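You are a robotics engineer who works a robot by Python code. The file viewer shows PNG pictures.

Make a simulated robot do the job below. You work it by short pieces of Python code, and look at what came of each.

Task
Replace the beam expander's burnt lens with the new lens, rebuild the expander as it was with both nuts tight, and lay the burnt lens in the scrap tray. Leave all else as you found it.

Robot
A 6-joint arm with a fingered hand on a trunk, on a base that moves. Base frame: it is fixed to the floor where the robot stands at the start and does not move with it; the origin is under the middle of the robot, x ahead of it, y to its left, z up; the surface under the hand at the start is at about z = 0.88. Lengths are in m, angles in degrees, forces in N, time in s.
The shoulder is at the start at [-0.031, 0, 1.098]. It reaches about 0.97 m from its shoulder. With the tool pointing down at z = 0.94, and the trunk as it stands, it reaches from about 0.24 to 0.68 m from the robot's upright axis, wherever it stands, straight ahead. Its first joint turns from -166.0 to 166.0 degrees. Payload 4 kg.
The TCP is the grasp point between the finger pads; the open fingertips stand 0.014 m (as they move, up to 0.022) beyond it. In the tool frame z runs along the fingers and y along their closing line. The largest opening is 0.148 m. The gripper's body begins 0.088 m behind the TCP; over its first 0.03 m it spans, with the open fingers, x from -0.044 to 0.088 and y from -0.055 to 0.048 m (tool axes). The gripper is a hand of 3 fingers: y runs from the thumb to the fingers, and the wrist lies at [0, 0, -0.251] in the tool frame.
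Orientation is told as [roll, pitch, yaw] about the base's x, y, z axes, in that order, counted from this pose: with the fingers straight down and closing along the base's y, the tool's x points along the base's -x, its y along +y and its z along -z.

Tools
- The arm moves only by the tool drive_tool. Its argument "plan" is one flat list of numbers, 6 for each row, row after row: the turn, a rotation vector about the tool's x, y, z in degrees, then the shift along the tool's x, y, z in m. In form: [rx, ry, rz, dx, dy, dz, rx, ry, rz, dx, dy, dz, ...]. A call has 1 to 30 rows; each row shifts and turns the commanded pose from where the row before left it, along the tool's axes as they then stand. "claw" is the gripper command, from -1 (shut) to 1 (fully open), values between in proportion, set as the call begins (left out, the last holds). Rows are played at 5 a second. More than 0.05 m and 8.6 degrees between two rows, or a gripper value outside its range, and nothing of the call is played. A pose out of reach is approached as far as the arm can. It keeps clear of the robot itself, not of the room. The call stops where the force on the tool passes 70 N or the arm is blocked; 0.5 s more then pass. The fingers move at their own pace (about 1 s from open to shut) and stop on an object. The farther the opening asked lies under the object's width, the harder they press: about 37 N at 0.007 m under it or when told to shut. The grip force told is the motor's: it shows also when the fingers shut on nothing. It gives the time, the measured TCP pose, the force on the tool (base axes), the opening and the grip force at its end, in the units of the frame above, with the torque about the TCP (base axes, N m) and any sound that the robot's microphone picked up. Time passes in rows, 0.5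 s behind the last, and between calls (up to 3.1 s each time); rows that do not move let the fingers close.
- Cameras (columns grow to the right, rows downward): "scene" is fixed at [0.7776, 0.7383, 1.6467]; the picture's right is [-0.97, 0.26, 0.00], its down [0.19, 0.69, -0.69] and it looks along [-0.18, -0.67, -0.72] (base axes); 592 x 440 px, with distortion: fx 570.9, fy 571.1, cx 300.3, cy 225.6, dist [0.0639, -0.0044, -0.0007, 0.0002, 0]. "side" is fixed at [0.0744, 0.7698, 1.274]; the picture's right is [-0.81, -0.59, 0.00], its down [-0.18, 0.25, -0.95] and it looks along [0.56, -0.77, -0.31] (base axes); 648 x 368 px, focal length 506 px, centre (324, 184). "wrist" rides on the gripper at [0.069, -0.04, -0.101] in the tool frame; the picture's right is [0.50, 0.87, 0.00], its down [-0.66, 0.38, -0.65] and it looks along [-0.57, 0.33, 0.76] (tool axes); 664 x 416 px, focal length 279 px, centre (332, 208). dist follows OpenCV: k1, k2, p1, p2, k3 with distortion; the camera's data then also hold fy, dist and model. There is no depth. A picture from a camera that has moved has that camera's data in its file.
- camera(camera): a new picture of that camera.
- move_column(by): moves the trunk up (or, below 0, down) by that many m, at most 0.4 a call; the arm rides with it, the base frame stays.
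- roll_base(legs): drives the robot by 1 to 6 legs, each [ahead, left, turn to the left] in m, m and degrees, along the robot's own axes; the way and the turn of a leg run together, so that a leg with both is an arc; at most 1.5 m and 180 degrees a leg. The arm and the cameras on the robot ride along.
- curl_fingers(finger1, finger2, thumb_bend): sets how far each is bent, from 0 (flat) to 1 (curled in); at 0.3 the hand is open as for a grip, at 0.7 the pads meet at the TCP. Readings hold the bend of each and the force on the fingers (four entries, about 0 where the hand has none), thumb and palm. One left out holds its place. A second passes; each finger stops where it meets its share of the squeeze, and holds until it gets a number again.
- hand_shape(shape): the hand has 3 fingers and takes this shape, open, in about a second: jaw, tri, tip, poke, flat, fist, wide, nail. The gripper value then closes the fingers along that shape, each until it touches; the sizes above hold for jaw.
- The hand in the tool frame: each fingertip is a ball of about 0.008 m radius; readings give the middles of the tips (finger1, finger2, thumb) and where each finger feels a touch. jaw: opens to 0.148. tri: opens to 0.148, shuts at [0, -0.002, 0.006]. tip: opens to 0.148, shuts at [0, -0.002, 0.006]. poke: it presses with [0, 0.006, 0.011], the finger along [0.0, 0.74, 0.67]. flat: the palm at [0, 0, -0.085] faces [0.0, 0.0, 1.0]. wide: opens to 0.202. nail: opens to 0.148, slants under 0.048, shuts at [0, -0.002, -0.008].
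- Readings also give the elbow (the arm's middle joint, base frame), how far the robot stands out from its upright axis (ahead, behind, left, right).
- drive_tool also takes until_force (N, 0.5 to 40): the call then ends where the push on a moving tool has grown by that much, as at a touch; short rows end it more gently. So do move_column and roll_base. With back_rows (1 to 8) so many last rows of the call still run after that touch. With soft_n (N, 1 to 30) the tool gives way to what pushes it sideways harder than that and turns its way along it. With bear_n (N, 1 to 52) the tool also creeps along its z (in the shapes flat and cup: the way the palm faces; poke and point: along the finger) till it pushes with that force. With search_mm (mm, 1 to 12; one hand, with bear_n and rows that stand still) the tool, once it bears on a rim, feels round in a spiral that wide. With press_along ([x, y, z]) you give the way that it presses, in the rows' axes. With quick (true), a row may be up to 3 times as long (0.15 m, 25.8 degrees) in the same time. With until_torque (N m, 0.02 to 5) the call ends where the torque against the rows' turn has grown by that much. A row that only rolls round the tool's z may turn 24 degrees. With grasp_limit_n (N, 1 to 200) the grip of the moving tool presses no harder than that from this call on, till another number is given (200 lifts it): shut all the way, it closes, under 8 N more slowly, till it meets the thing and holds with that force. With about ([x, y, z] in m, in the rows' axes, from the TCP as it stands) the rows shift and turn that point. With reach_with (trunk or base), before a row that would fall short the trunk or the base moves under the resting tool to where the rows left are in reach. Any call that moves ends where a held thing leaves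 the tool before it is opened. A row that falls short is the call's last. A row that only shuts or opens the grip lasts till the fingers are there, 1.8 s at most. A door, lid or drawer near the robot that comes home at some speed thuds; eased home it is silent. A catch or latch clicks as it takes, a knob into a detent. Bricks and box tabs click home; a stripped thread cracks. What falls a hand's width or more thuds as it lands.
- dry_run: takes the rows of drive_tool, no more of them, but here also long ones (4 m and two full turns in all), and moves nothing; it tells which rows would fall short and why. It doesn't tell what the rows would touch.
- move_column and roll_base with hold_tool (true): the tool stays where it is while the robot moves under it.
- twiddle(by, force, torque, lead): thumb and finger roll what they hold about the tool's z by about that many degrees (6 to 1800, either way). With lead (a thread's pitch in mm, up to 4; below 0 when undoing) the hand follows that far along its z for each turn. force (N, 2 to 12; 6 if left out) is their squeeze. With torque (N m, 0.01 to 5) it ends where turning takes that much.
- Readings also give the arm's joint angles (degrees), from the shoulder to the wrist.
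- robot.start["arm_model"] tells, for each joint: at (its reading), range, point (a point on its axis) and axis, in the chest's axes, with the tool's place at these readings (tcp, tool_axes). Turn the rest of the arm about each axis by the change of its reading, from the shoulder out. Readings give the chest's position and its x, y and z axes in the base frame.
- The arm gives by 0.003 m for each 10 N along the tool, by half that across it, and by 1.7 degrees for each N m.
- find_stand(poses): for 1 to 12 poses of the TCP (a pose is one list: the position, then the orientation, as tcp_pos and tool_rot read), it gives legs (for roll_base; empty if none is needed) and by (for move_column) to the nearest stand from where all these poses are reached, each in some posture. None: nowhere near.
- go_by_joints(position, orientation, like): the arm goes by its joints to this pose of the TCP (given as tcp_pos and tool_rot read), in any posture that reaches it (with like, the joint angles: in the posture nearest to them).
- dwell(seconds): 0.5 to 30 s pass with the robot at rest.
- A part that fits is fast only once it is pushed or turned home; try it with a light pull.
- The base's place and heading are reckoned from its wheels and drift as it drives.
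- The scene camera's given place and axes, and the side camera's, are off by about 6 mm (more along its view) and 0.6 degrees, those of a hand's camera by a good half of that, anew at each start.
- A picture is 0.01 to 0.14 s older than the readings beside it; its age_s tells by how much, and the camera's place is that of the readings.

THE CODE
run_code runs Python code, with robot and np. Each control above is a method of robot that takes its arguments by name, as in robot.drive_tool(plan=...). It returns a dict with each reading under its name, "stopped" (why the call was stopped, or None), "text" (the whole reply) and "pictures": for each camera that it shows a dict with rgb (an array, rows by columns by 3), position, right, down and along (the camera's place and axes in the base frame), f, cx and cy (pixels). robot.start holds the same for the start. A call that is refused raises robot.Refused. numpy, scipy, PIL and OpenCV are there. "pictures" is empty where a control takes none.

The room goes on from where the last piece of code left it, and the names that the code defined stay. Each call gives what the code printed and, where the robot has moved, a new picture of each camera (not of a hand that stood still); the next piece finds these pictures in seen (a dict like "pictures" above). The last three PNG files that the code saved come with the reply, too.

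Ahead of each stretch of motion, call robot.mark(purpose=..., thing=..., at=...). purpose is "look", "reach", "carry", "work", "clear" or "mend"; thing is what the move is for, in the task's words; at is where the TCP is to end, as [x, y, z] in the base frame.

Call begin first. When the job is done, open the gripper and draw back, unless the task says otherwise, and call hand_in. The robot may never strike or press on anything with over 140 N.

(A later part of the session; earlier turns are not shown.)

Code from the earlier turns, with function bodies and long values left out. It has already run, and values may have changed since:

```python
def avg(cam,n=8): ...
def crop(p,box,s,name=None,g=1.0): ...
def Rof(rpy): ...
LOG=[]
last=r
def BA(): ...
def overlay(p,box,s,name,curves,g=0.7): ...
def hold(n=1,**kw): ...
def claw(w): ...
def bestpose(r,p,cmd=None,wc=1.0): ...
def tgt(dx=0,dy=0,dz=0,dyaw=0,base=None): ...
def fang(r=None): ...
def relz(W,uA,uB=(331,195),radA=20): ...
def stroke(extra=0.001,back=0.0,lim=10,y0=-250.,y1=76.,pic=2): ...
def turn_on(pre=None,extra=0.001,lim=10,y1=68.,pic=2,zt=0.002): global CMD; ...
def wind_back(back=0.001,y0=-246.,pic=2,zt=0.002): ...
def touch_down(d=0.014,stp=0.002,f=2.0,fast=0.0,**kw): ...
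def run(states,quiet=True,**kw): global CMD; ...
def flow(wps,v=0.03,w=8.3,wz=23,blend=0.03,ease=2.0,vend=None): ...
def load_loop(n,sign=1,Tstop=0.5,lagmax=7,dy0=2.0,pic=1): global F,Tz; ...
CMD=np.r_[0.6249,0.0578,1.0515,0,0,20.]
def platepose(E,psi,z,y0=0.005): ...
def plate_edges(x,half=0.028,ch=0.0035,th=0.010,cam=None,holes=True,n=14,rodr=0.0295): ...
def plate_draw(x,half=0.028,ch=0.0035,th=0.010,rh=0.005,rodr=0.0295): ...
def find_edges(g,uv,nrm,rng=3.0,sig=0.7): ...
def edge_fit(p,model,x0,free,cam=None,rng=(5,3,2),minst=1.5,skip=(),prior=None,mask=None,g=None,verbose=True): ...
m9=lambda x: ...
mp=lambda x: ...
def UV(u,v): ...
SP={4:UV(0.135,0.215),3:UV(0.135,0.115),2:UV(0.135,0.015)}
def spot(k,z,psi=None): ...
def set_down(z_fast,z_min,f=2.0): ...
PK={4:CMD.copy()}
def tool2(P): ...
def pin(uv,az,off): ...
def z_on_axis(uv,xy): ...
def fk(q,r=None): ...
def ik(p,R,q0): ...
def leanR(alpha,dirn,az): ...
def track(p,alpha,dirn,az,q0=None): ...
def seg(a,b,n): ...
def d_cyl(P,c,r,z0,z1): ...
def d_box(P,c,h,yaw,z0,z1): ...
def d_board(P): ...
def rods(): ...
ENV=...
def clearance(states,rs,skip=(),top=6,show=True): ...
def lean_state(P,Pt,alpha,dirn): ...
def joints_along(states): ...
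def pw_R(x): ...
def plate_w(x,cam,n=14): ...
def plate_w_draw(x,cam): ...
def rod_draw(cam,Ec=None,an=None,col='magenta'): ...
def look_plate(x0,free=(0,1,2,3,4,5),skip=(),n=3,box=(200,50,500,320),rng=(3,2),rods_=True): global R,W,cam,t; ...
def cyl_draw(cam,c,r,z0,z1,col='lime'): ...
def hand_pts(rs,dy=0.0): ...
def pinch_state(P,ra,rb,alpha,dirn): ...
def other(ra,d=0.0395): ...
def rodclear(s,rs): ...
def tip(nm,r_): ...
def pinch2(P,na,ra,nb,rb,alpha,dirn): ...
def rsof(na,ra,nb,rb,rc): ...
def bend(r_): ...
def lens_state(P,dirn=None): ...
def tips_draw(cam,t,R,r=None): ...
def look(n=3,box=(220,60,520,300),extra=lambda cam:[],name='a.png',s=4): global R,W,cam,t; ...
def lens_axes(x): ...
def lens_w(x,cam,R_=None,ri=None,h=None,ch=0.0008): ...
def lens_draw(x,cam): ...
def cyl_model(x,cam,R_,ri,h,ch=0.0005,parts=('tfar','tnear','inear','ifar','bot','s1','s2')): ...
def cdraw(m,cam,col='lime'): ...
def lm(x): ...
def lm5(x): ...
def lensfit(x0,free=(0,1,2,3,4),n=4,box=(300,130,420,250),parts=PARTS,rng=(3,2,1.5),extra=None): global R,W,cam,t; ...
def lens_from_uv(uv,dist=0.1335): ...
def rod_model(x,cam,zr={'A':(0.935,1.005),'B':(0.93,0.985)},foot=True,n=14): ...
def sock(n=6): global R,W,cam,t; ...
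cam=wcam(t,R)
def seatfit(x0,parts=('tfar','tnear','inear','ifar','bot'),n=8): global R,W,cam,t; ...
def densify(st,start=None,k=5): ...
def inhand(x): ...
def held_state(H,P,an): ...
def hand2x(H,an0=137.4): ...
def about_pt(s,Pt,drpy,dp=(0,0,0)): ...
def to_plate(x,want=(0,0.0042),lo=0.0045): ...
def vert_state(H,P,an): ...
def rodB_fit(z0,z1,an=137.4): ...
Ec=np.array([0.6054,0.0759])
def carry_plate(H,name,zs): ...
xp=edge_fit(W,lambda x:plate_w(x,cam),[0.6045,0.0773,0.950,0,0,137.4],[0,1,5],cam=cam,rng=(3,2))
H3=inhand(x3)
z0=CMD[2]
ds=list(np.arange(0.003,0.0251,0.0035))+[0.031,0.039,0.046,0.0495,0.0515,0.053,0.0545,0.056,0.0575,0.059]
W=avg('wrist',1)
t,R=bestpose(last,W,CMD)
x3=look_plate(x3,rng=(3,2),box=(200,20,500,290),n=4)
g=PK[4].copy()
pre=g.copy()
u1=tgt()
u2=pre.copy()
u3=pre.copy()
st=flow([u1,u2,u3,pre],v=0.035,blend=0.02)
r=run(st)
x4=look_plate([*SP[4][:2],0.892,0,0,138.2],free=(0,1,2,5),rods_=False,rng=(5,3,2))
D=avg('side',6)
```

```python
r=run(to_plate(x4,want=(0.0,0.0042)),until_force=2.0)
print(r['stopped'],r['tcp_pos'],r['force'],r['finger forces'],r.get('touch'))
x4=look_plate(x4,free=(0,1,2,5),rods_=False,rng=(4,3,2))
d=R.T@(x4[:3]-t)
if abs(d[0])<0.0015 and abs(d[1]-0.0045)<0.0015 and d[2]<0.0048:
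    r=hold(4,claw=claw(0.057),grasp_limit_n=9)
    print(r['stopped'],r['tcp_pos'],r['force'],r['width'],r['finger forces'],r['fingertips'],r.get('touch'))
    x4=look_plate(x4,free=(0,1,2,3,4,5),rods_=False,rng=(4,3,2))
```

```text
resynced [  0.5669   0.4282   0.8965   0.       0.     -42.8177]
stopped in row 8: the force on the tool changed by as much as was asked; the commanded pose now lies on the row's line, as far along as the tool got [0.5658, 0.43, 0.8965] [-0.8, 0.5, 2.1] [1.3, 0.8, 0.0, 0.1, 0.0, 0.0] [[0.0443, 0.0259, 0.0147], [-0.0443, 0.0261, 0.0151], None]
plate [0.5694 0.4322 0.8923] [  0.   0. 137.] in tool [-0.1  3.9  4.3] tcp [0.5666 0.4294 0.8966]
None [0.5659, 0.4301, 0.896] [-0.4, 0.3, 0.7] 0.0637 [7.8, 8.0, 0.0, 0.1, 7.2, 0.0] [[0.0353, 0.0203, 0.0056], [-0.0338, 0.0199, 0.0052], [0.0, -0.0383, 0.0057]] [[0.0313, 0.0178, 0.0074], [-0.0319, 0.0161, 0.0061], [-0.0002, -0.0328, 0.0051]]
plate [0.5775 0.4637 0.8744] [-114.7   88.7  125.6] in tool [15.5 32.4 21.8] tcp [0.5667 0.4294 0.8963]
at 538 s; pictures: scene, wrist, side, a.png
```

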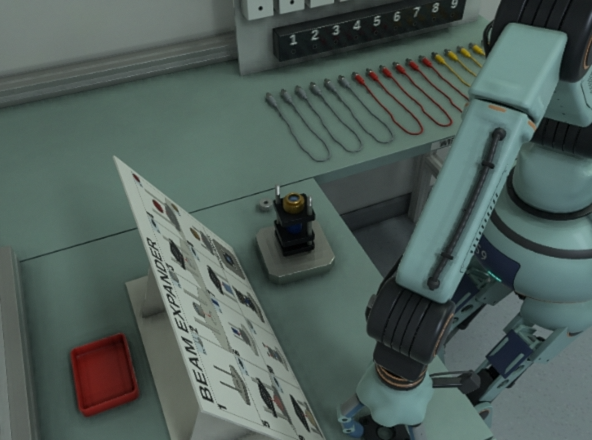

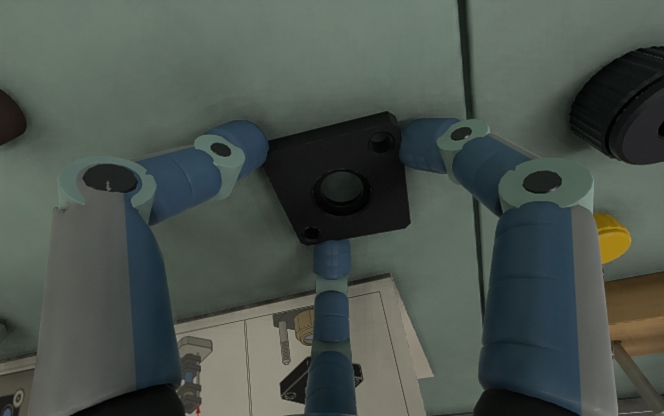

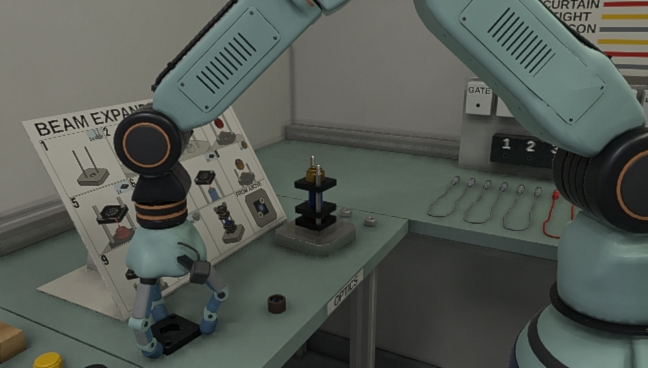

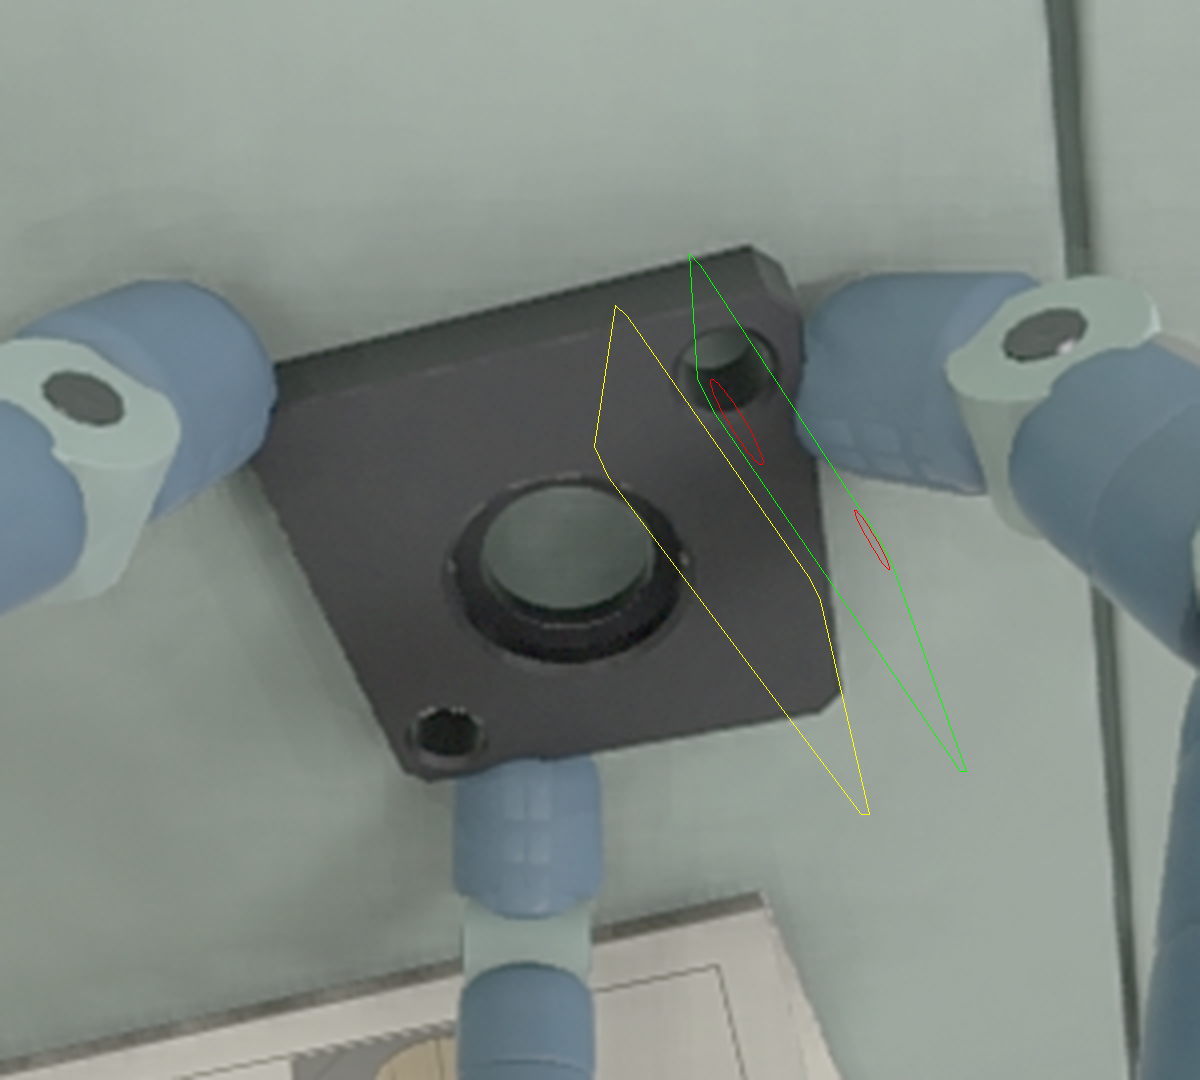

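```python
x4=look_plate([0.5702,0.4331,0.8923,0,0,137.2],free=(0,1,2,5),rods_=False,rng=(4,3,2))
H4=inhand(x4)
if abs(H4[0][0])<0.0015 and abs(H4[0][1]-0.005)<0.0015 and abs(H4[0][2]-0.004)<0.001:
    r=carry_plate(H4,'top plate',1.028)
    W=avg('wrist',1); t,R=bestpose(last,W,CMD)
    x4=look_plate(hand2x(H4),free=(0,1,2,5),rng=(4,3,2),box=(200,20,500,290))
    print(t-CMD[:3])
    xp=edge_fit(W,lambda x:plate_w(x,cam),[0.6045,0.0773,0.9975,0,0,137.4],[0,1,5],cam=cam,rng=(3,2),skip=('t4','t5','t6')); print(xp)
    overlay(W,(270,20,420,160),8,'b.png',plate_w_draw(xp,cam),0.6)
```

```text
plate [0.5708 0.4334 0.8922] [  0.    0.  137.1] in tool [-0.3  5.7  4.1] tcp [0.5667 0.4294 0.8963]
18 None [0.5986, 0.072, 1.0556] [-1.0, 0.2, -0.9] 0.0637 [6.6, 6.6, 0.0, 0.1, 7.9, 0.1] [[0.0311, 0.0159, 0.0062], [-0.0296, 0.0155, 0.0073], [0.0003, -0.0333, 0.0066]]
plate [0.6036 0.0761 1.0523] [ -0.    0.  137.3] in tool [-0.3  5.3  4.1] tcp [0.5998 0.0724 1.0564]
[-0.0015  0.0005  0.0004]
fit n 54 med 0.15 in 0.93 {'tn0': (3, 0.3), 'b0': (3, -0.0), 'tn1': (14, -0.0), 'b1': (14, -0.0), 'tn2': (3, 0.4), 'b2': (3, 0.1), 't3': (4, 0.3), 't7': (10, 0.2)}
[  0.6048   0.0768   0.9975   0.       0.     137.224 ]
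at 542 s; pictures: scene, wrist, side, a.png, b.png
```

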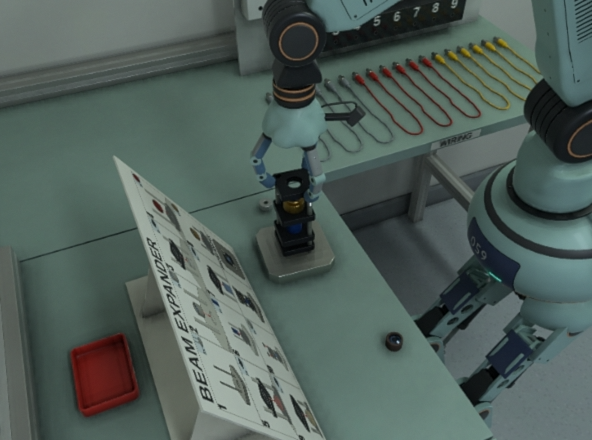

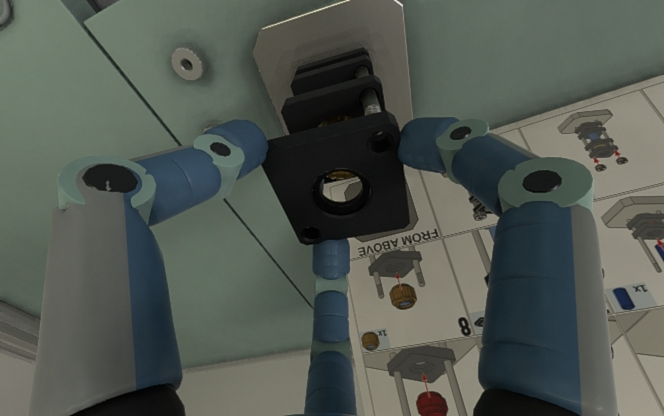

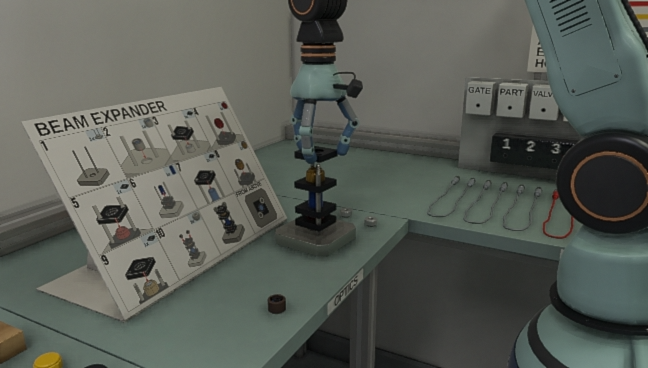

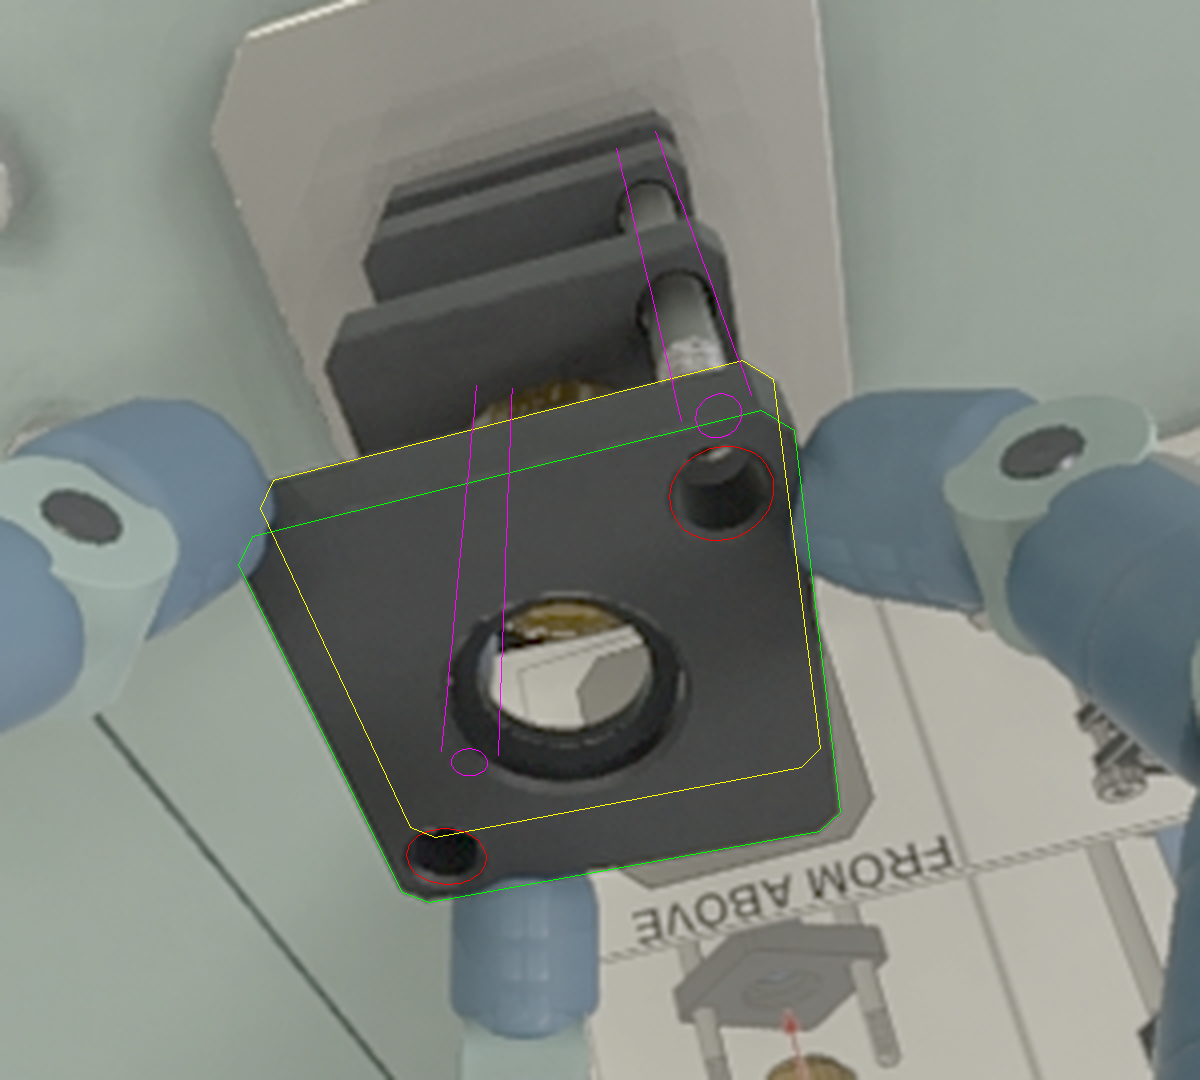

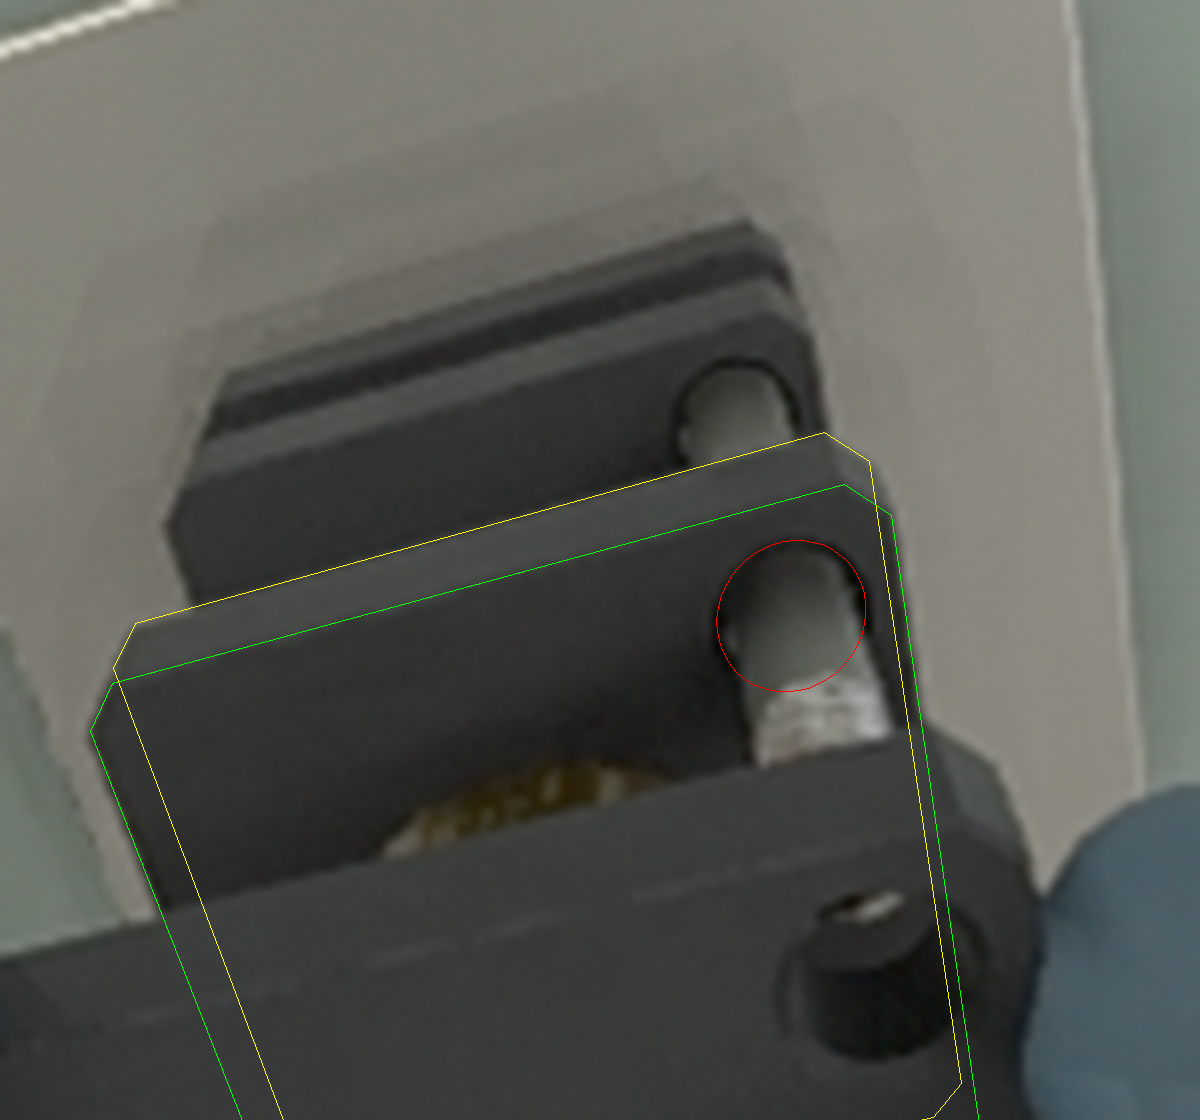

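```python
H4=inhand(x4); z0=CMD[2]
ds=[0.002,0.005,0.008,0.011,0.014,0.017,0.0195,0.0215,0.023,0.0245,0.026,0.0275,0.029,0.0305]
r=run([tgt(dx=0.0009,dy=0.0006,dz=-d) for d in ds],until_force=3.5)
print(r['stopped'],r['tcp_pos'],r['force'],r['torque'],r['finger forces'],r.get('touch'),CMD[2]-z0)
W=avg('wrist',1); t,R=bestpose(last,W,CMD)
x4=look_plate(hand2x(H4),rng=(3,2),box=(200,20,500,290))
print(t-CMD[:3])
D=avg('side',6); crop(D,(270,140,360,250),9,'b.png',0.7)
```

```text
resynced [  0.6022   0.0725   1.0304   0.       0.     -42.5161]
stopped in row 13: the force on the tool changed by as much as was asked; the commanded pose now lies on the row's line, as far along as the tool got [0.6011, 0.0732, 1.0304] [0.5, 0.4, 1.6] [-0.02, 0.05, 0.01] [6.9, 7.6, 0.0, 0.0, 8.7, 0.0] [[0.0301, 0.0155, 0.0051], [-0.0314, 0.0156, 0.0045], [-0.0001, -0.0332, 0.0053]] -0.02567602397754687
plate [0.605  0.0766 1.0271] [  0.5   0.5 137. ] in tool [-0.4  5.   3.6] tcp [0.6013 0.0732 1.0307]
[-0.0009  0.0007  0.0003]
at 545 s; pictures: scene, wrist, side, a.png, b.png
```

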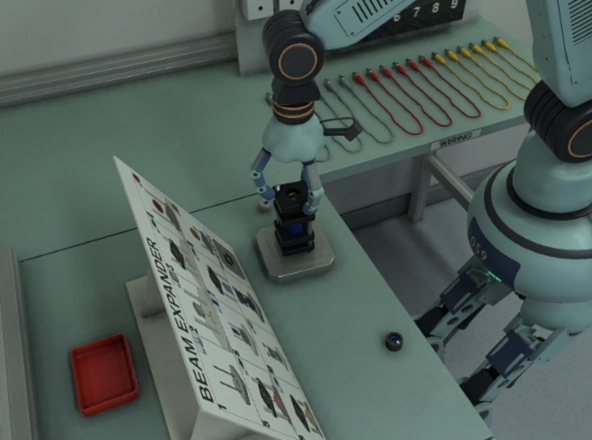

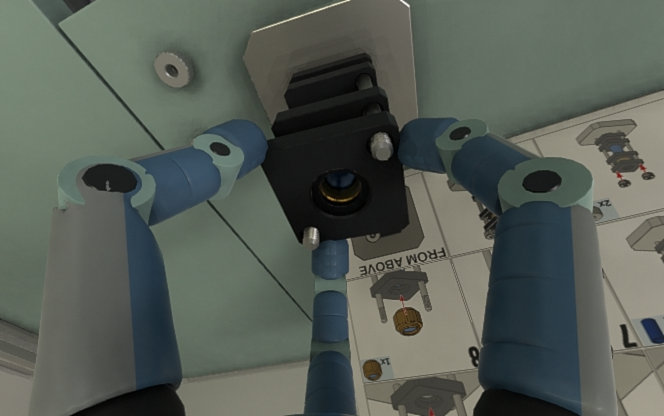

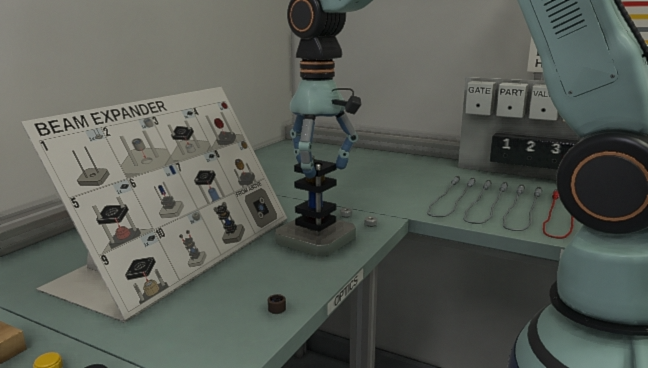

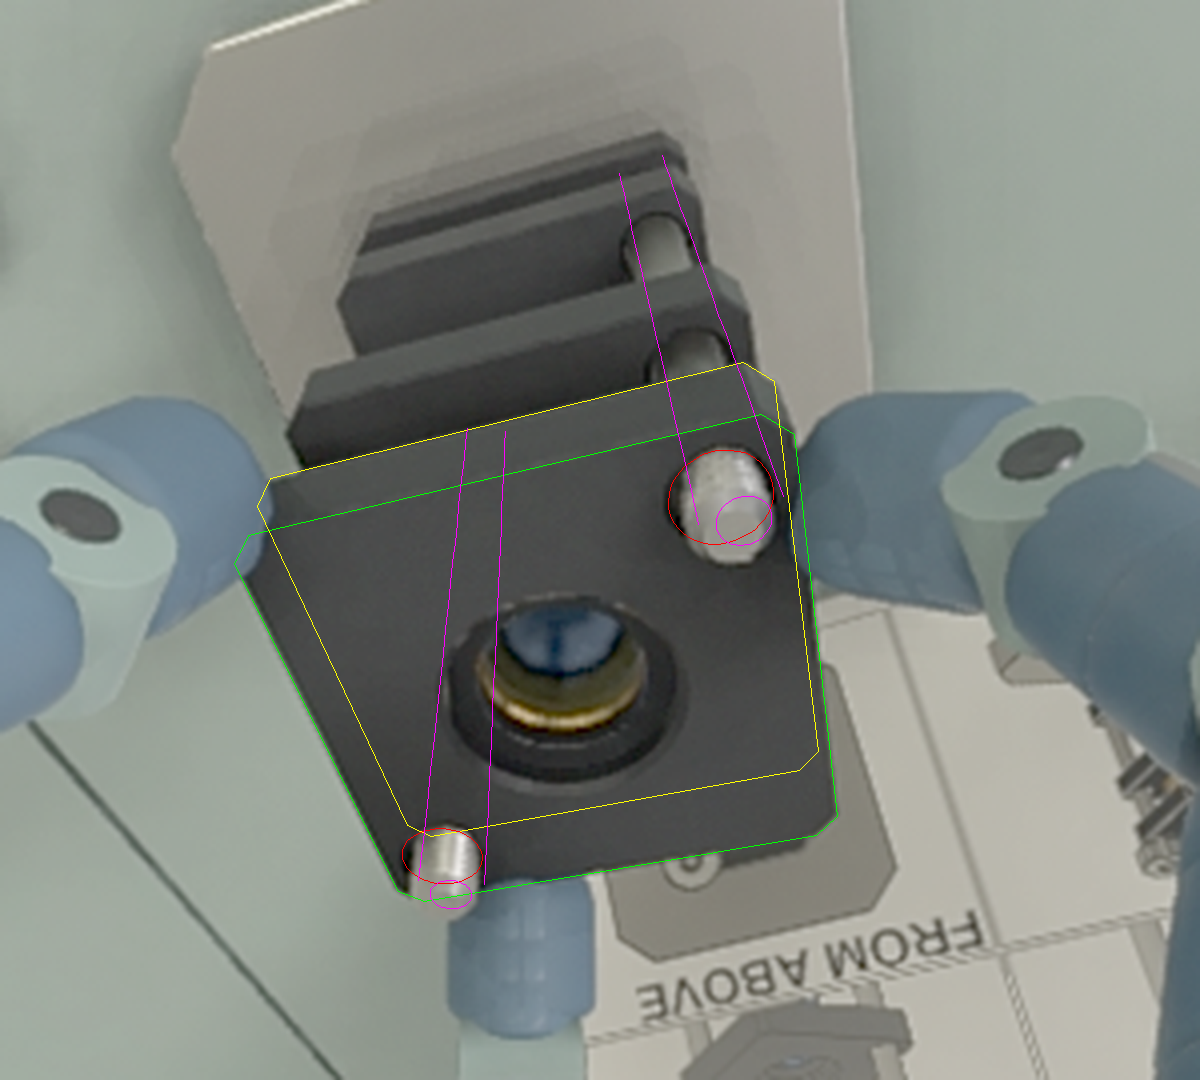

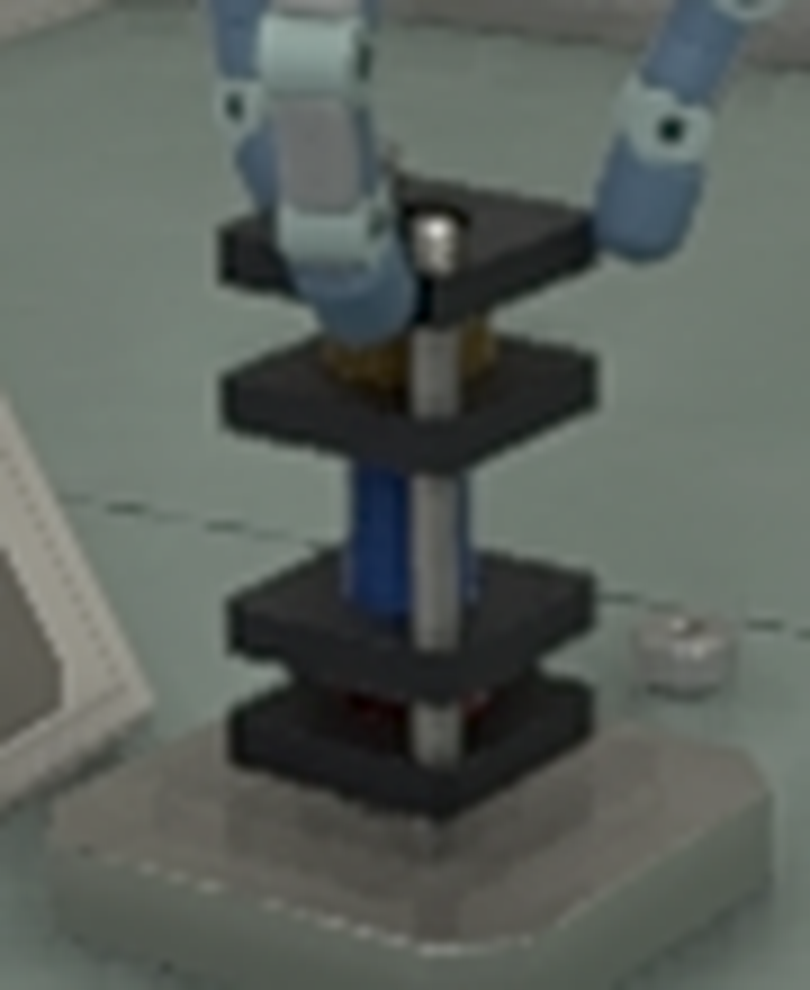

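```python
import linecache
mine=sorted([k for k in linecache.cache if k.startswith('code') and k[4:].isdigit()],key=lambda k:int(k[4:]))
print(len(mine))
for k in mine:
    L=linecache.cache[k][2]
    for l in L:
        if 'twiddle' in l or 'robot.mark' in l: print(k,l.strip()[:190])
```

```text
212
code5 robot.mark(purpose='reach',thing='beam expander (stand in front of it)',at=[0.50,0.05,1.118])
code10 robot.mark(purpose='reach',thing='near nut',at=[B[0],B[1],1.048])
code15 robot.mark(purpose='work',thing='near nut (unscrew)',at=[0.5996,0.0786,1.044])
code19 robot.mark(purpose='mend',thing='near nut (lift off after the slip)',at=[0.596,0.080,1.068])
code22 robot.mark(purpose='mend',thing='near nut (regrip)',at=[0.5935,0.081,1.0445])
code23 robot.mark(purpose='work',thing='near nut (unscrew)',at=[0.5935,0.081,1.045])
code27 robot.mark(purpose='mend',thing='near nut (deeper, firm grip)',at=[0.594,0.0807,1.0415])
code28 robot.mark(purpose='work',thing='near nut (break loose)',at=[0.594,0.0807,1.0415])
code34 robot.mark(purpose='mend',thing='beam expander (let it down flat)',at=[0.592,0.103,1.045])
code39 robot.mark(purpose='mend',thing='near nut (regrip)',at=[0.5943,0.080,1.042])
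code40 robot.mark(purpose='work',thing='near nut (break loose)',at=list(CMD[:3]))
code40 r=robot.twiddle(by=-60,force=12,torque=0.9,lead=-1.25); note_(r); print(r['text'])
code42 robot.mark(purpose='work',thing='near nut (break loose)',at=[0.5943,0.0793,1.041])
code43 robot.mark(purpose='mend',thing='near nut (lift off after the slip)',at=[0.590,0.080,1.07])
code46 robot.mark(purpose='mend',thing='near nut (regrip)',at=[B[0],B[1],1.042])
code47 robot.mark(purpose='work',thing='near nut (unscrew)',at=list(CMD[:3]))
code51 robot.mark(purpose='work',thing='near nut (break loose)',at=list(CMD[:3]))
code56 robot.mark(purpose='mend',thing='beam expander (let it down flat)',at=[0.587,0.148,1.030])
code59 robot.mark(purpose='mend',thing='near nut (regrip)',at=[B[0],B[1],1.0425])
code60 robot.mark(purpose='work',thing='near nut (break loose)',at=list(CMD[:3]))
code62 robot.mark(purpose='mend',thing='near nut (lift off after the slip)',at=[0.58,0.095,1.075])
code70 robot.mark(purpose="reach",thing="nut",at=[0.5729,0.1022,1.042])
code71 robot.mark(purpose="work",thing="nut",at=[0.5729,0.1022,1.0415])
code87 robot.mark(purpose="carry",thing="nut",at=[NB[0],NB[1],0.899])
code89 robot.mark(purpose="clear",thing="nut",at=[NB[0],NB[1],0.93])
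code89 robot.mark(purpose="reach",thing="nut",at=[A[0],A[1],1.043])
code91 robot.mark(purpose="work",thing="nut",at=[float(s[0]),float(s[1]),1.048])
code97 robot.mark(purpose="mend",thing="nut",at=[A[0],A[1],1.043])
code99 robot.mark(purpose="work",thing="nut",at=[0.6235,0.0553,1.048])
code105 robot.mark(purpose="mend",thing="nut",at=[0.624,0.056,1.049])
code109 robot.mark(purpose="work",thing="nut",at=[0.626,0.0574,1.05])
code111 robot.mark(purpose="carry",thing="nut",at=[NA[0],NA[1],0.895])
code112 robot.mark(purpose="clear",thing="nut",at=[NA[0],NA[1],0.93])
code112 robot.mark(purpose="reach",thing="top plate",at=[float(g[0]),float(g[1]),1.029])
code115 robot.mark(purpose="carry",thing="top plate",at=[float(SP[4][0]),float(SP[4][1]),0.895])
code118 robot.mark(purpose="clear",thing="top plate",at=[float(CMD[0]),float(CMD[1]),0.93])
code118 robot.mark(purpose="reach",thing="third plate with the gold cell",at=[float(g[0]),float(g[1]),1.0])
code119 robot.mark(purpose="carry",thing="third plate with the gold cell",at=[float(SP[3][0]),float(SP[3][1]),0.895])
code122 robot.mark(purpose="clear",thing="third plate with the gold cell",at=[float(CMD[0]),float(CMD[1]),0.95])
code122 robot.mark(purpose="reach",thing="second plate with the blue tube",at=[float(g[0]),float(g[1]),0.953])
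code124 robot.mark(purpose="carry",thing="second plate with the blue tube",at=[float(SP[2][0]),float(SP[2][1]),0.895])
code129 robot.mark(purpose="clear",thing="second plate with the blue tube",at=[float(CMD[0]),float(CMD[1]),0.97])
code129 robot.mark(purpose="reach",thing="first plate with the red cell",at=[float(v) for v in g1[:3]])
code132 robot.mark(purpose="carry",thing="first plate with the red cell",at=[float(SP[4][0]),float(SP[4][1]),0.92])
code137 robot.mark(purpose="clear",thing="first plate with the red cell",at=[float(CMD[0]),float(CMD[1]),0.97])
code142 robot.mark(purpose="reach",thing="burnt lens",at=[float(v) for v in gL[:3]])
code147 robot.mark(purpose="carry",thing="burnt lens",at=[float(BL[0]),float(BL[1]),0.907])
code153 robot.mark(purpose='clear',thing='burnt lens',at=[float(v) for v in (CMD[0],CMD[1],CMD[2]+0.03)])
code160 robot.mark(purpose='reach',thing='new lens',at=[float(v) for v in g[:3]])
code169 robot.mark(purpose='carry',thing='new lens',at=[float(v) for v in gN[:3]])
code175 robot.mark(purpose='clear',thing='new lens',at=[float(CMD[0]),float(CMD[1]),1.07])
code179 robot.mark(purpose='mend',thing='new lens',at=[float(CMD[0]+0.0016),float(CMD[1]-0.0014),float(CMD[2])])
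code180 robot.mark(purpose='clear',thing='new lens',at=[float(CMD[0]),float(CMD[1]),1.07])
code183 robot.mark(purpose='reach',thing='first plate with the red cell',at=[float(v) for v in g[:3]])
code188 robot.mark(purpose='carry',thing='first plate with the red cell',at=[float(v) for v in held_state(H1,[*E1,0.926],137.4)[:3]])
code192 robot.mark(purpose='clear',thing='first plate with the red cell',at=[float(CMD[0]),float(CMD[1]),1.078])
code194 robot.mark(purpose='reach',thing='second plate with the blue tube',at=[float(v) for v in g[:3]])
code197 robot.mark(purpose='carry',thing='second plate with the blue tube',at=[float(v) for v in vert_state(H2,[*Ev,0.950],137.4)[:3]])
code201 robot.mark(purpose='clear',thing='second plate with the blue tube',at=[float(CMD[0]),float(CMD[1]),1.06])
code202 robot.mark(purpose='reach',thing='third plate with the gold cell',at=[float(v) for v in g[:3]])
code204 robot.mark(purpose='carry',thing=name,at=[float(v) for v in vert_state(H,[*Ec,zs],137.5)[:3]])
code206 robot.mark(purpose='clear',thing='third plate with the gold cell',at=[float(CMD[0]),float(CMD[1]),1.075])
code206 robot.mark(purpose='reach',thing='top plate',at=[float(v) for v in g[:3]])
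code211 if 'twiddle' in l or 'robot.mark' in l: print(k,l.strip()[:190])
at 545 s; pictures: none, as the robot has not moved
```

```python
print(len(LOG), LOG[0].keys())
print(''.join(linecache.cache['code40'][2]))
for r_ in LOG:
    if r_['time']<330:
        try:
            R_=Rof(r_['tool_rot']); Tz_=(R_.T@np.array(r_['torque']))[2]; F_=R_.T@np.array(r_['force'])
            ff=[r_['finger forces'][i] for i in (0,1,4)]
            if max(ff)>3 or 'roll' in (r_.get('text') or '') :
                print(r_['time'],np.round(r_['tcp_pos'],4),'yaw',r_['tool_rot'][2],'T %.2f'%Tz_,np.round(F_,1),np.round(ff),'w',r_['width'],'lag',np.round(fang(r_)),(r_['stopped'] or '')[:50])
        except Exception as e: print(e)
```

```text
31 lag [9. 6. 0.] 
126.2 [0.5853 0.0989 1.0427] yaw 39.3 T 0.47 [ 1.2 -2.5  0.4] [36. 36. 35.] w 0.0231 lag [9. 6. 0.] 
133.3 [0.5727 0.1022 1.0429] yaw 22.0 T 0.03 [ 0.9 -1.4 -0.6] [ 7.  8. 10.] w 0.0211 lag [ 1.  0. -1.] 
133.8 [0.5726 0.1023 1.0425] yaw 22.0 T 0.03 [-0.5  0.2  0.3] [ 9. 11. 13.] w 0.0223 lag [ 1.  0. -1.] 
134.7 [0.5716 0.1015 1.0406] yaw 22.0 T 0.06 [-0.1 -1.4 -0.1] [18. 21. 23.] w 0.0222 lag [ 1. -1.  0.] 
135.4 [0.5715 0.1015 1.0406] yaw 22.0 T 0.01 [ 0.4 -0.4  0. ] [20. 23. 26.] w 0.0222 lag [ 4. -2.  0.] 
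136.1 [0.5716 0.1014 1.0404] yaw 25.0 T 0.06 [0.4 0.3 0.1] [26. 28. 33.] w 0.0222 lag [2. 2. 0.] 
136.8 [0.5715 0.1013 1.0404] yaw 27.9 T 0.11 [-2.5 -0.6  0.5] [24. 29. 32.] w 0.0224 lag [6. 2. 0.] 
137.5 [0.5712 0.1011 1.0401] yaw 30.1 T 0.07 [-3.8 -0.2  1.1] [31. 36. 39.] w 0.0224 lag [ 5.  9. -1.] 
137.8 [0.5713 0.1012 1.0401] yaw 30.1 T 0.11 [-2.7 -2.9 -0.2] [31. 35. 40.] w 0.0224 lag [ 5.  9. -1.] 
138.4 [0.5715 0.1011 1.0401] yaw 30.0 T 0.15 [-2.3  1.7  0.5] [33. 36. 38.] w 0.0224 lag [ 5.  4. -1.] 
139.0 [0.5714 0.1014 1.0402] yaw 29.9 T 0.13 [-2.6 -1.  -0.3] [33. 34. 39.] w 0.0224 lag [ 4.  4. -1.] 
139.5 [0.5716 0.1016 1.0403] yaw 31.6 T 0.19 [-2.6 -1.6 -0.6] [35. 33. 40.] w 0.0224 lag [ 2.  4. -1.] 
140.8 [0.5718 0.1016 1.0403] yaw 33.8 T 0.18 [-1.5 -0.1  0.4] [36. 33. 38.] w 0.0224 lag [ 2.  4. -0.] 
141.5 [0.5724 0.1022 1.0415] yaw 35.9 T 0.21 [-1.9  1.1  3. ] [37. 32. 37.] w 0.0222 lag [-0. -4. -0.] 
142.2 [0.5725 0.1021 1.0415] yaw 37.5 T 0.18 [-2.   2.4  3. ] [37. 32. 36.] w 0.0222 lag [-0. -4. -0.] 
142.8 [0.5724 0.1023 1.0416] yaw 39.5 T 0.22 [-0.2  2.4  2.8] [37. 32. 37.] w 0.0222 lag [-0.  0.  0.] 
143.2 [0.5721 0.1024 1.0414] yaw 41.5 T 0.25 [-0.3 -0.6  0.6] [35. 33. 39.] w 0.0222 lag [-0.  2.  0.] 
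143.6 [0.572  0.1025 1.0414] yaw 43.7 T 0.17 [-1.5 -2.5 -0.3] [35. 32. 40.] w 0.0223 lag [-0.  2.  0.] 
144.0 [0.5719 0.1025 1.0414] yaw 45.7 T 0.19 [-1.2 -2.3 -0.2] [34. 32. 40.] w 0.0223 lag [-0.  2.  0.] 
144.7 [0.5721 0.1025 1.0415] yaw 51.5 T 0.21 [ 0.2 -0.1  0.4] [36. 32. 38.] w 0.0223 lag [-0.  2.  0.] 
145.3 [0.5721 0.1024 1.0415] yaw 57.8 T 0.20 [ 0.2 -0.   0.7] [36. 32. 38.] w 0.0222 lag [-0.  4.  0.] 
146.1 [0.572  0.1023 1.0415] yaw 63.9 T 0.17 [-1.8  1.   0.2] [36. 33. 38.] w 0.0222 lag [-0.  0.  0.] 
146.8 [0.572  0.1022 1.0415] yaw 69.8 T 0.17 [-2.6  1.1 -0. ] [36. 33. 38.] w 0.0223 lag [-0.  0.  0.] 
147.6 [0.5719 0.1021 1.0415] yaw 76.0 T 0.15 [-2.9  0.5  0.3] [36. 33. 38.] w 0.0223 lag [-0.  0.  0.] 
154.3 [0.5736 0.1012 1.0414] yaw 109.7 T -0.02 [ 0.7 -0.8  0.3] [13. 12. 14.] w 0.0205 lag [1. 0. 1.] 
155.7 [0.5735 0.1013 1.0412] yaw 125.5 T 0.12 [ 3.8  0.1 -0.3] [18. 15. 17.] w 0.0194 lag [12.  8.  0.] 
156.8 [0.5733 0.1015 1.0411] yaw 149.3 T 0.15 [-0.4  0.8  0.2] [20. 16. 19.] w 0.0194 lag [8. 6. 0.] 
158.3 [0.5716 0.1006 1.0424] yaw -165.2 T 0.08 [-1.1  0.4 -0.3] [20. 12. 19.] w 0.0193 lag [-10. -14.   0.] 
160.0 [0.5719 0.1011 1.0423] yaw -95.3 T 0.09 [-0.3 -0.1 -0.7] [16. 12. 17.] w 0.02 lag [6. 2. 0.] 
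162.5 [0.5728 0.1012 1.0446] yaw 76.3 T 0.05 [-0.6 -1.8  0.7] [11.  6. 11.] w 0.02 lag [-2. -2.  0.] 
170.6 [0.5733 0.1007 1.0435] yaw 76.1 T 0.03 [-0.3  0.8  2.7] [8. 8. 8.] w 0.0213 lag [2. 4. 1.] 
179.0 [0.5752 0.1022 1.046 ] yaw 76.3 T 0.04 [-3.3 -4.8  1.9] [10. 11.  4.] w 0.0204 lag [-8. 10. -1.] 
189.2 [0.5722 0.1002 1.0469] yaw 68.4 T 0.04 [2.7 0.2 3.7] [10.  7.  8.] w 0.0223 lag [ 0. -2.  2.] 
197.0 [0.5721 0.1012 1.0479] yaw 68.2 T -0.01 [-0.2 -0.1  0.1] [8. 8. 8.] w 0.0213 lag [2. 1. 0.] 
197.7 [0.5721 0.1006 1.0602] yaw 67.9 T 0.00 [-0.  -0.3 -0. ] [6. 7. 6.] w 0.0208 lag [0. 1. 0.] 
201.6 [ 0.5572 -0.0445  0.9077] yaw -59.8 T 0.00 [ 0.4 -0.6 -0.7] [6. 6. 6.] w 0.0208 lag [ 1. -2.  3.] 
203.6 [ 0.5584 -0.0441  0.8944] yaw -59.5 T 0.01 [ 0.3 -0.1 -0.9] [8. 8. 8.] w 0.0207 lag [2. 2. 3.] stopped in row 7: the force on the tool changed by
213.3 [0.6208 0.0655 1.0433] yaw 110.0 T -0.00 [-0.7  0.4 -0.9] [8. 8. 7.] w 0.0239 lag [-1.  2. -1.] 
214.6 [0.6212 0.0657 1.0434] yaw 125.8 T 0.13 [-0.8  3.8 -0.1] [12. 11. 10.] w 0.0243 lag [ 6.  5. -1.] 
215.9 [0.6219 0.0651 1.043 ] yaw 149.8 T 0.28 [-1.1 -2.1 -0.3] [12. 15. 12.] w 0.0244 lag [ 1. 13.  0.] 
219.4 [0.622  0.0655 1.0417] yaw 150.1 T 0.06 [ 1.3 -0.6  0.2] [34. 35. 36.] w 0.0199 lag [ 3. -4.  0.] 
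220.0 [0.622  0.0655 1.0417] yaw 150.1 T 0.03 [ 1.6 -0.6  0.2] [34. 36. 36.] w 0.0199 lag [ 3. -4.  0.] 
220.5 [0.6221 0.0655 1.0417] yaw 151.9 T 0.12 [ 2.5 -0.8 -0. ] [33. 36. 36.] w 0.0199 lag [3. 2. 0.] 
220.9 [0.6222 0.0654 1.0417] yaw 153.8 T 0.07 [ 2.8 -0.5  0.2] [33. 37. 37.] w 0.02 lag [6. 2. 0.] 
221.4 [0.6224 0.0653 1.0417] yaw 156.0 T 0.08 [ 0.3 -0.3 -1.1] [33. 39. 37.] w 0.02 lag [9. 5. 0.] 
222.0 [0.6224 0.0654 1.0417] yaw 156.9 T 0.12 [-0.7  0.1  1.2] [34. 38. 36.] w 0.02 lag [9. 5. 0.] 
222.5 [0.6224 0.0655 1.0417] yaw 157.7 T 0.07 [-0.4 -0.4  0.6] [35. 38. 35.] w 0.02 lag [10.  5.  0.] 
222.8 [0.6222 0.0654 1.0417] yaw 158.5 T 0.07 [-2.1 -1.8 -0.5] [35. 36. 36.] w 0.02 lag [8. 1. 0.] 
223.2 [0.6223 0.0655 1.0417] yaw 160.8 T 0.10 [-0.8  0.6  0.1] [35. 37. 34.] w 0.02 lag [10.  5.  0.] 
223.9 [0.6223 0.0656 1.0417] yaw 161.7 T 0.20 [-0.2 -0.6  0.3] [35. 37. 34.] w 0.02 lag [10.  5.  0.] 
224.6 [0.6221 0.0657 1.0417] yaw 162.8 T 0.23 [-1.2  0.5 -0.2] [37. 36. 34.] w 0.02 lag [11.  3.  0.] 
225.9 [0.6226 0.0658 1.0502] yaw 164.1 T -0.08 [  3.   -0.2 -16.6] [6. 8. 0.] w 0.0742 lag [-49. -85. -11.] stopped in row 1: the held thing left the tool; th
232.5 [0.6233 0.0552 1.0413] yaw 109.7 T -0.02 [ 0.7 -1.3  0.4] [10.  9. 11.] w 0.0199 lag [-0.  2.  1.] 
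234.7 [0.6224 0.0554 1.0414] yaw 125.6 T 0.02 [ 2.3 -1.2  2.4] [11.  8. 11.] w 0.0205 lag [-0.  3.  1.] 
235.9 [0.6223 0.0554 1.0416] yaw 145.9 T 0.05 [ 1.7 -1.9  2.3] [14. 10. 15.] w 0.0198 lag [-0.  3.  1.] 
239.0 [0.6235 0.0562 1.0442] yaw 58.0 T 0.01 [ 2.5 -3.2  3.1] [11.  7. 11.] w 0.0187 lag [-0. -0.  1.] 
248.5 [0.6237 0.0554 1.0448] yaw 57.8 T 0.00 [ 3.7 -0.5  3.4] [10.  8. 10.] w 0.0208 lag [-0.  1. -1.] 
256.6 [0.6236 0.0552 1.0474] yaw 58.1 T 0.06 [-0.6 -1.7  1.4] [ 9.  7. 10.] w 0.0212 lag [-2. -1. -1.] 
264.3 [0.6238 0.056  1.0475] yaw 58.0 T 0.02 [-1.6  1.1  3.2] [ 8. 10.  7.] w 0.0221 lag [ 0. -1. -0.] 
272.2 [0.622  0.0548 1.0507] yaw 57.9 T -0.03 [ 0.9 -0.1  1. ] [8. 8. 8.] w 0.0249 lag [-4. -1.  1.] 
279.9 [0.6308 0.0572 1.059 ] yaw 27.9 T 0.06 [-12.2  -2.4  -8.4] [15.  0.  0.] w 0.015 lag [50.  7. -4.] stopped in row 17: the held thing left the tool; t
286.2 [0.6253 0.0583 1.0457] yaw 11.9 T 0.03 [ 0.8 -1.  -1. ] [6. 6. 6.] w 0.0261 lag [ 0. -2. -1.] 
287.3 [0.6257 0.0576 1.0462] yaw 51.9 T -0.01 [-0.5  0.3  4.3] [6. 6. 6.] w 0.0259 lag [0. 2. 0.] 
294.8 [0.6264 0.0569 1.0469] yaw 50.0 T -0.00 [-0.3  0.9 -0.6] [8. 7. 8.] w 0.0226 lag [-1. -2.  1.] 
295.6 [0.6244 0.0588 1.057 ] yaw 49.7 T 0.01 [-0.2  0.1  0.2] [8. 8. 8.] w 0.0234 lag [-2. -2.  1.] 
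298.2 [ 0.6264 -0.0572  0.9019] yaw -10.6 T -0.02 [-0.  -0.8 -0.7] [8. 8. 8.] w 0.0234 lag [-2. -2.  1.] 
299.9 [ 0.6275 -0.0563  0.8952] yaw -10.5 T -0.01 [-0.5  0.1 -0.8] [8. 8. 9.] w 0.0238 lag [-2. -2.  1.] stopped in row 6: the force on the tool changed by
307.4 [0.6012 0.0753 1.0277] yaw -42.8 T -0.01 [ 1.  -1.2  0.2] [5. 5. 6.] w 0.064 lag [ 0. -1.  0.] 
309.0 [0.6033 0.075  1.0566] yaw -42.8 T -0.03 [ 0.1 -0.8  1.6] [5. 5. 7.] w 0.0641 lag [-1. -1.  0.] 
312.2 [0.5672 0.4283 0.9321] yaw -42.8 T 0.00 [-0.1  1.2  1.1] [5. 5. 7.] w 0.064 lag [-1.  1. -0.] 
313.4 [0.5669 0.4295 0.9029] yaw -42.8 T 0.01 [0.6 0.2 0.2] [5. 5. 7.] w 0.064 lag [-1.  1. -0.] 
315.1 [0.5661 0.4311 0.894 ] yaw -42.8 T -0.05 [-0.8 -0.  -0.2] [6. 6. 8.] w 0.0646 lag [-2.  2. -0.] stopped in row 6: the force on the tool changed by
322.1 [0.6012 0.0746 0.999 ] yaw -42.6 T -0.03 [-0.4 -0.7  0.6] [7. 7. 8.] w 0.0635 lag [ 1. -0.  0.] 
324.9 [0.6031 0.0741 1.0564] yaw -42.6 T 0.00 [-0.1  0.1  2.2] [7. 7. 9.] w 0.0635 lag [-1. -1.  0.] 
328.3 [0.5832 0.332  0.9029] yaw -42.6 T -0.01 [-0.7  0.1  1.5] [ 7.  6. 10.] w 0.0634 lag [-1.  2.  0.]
at 545 s; pictures: none, as the robot has not moved
```

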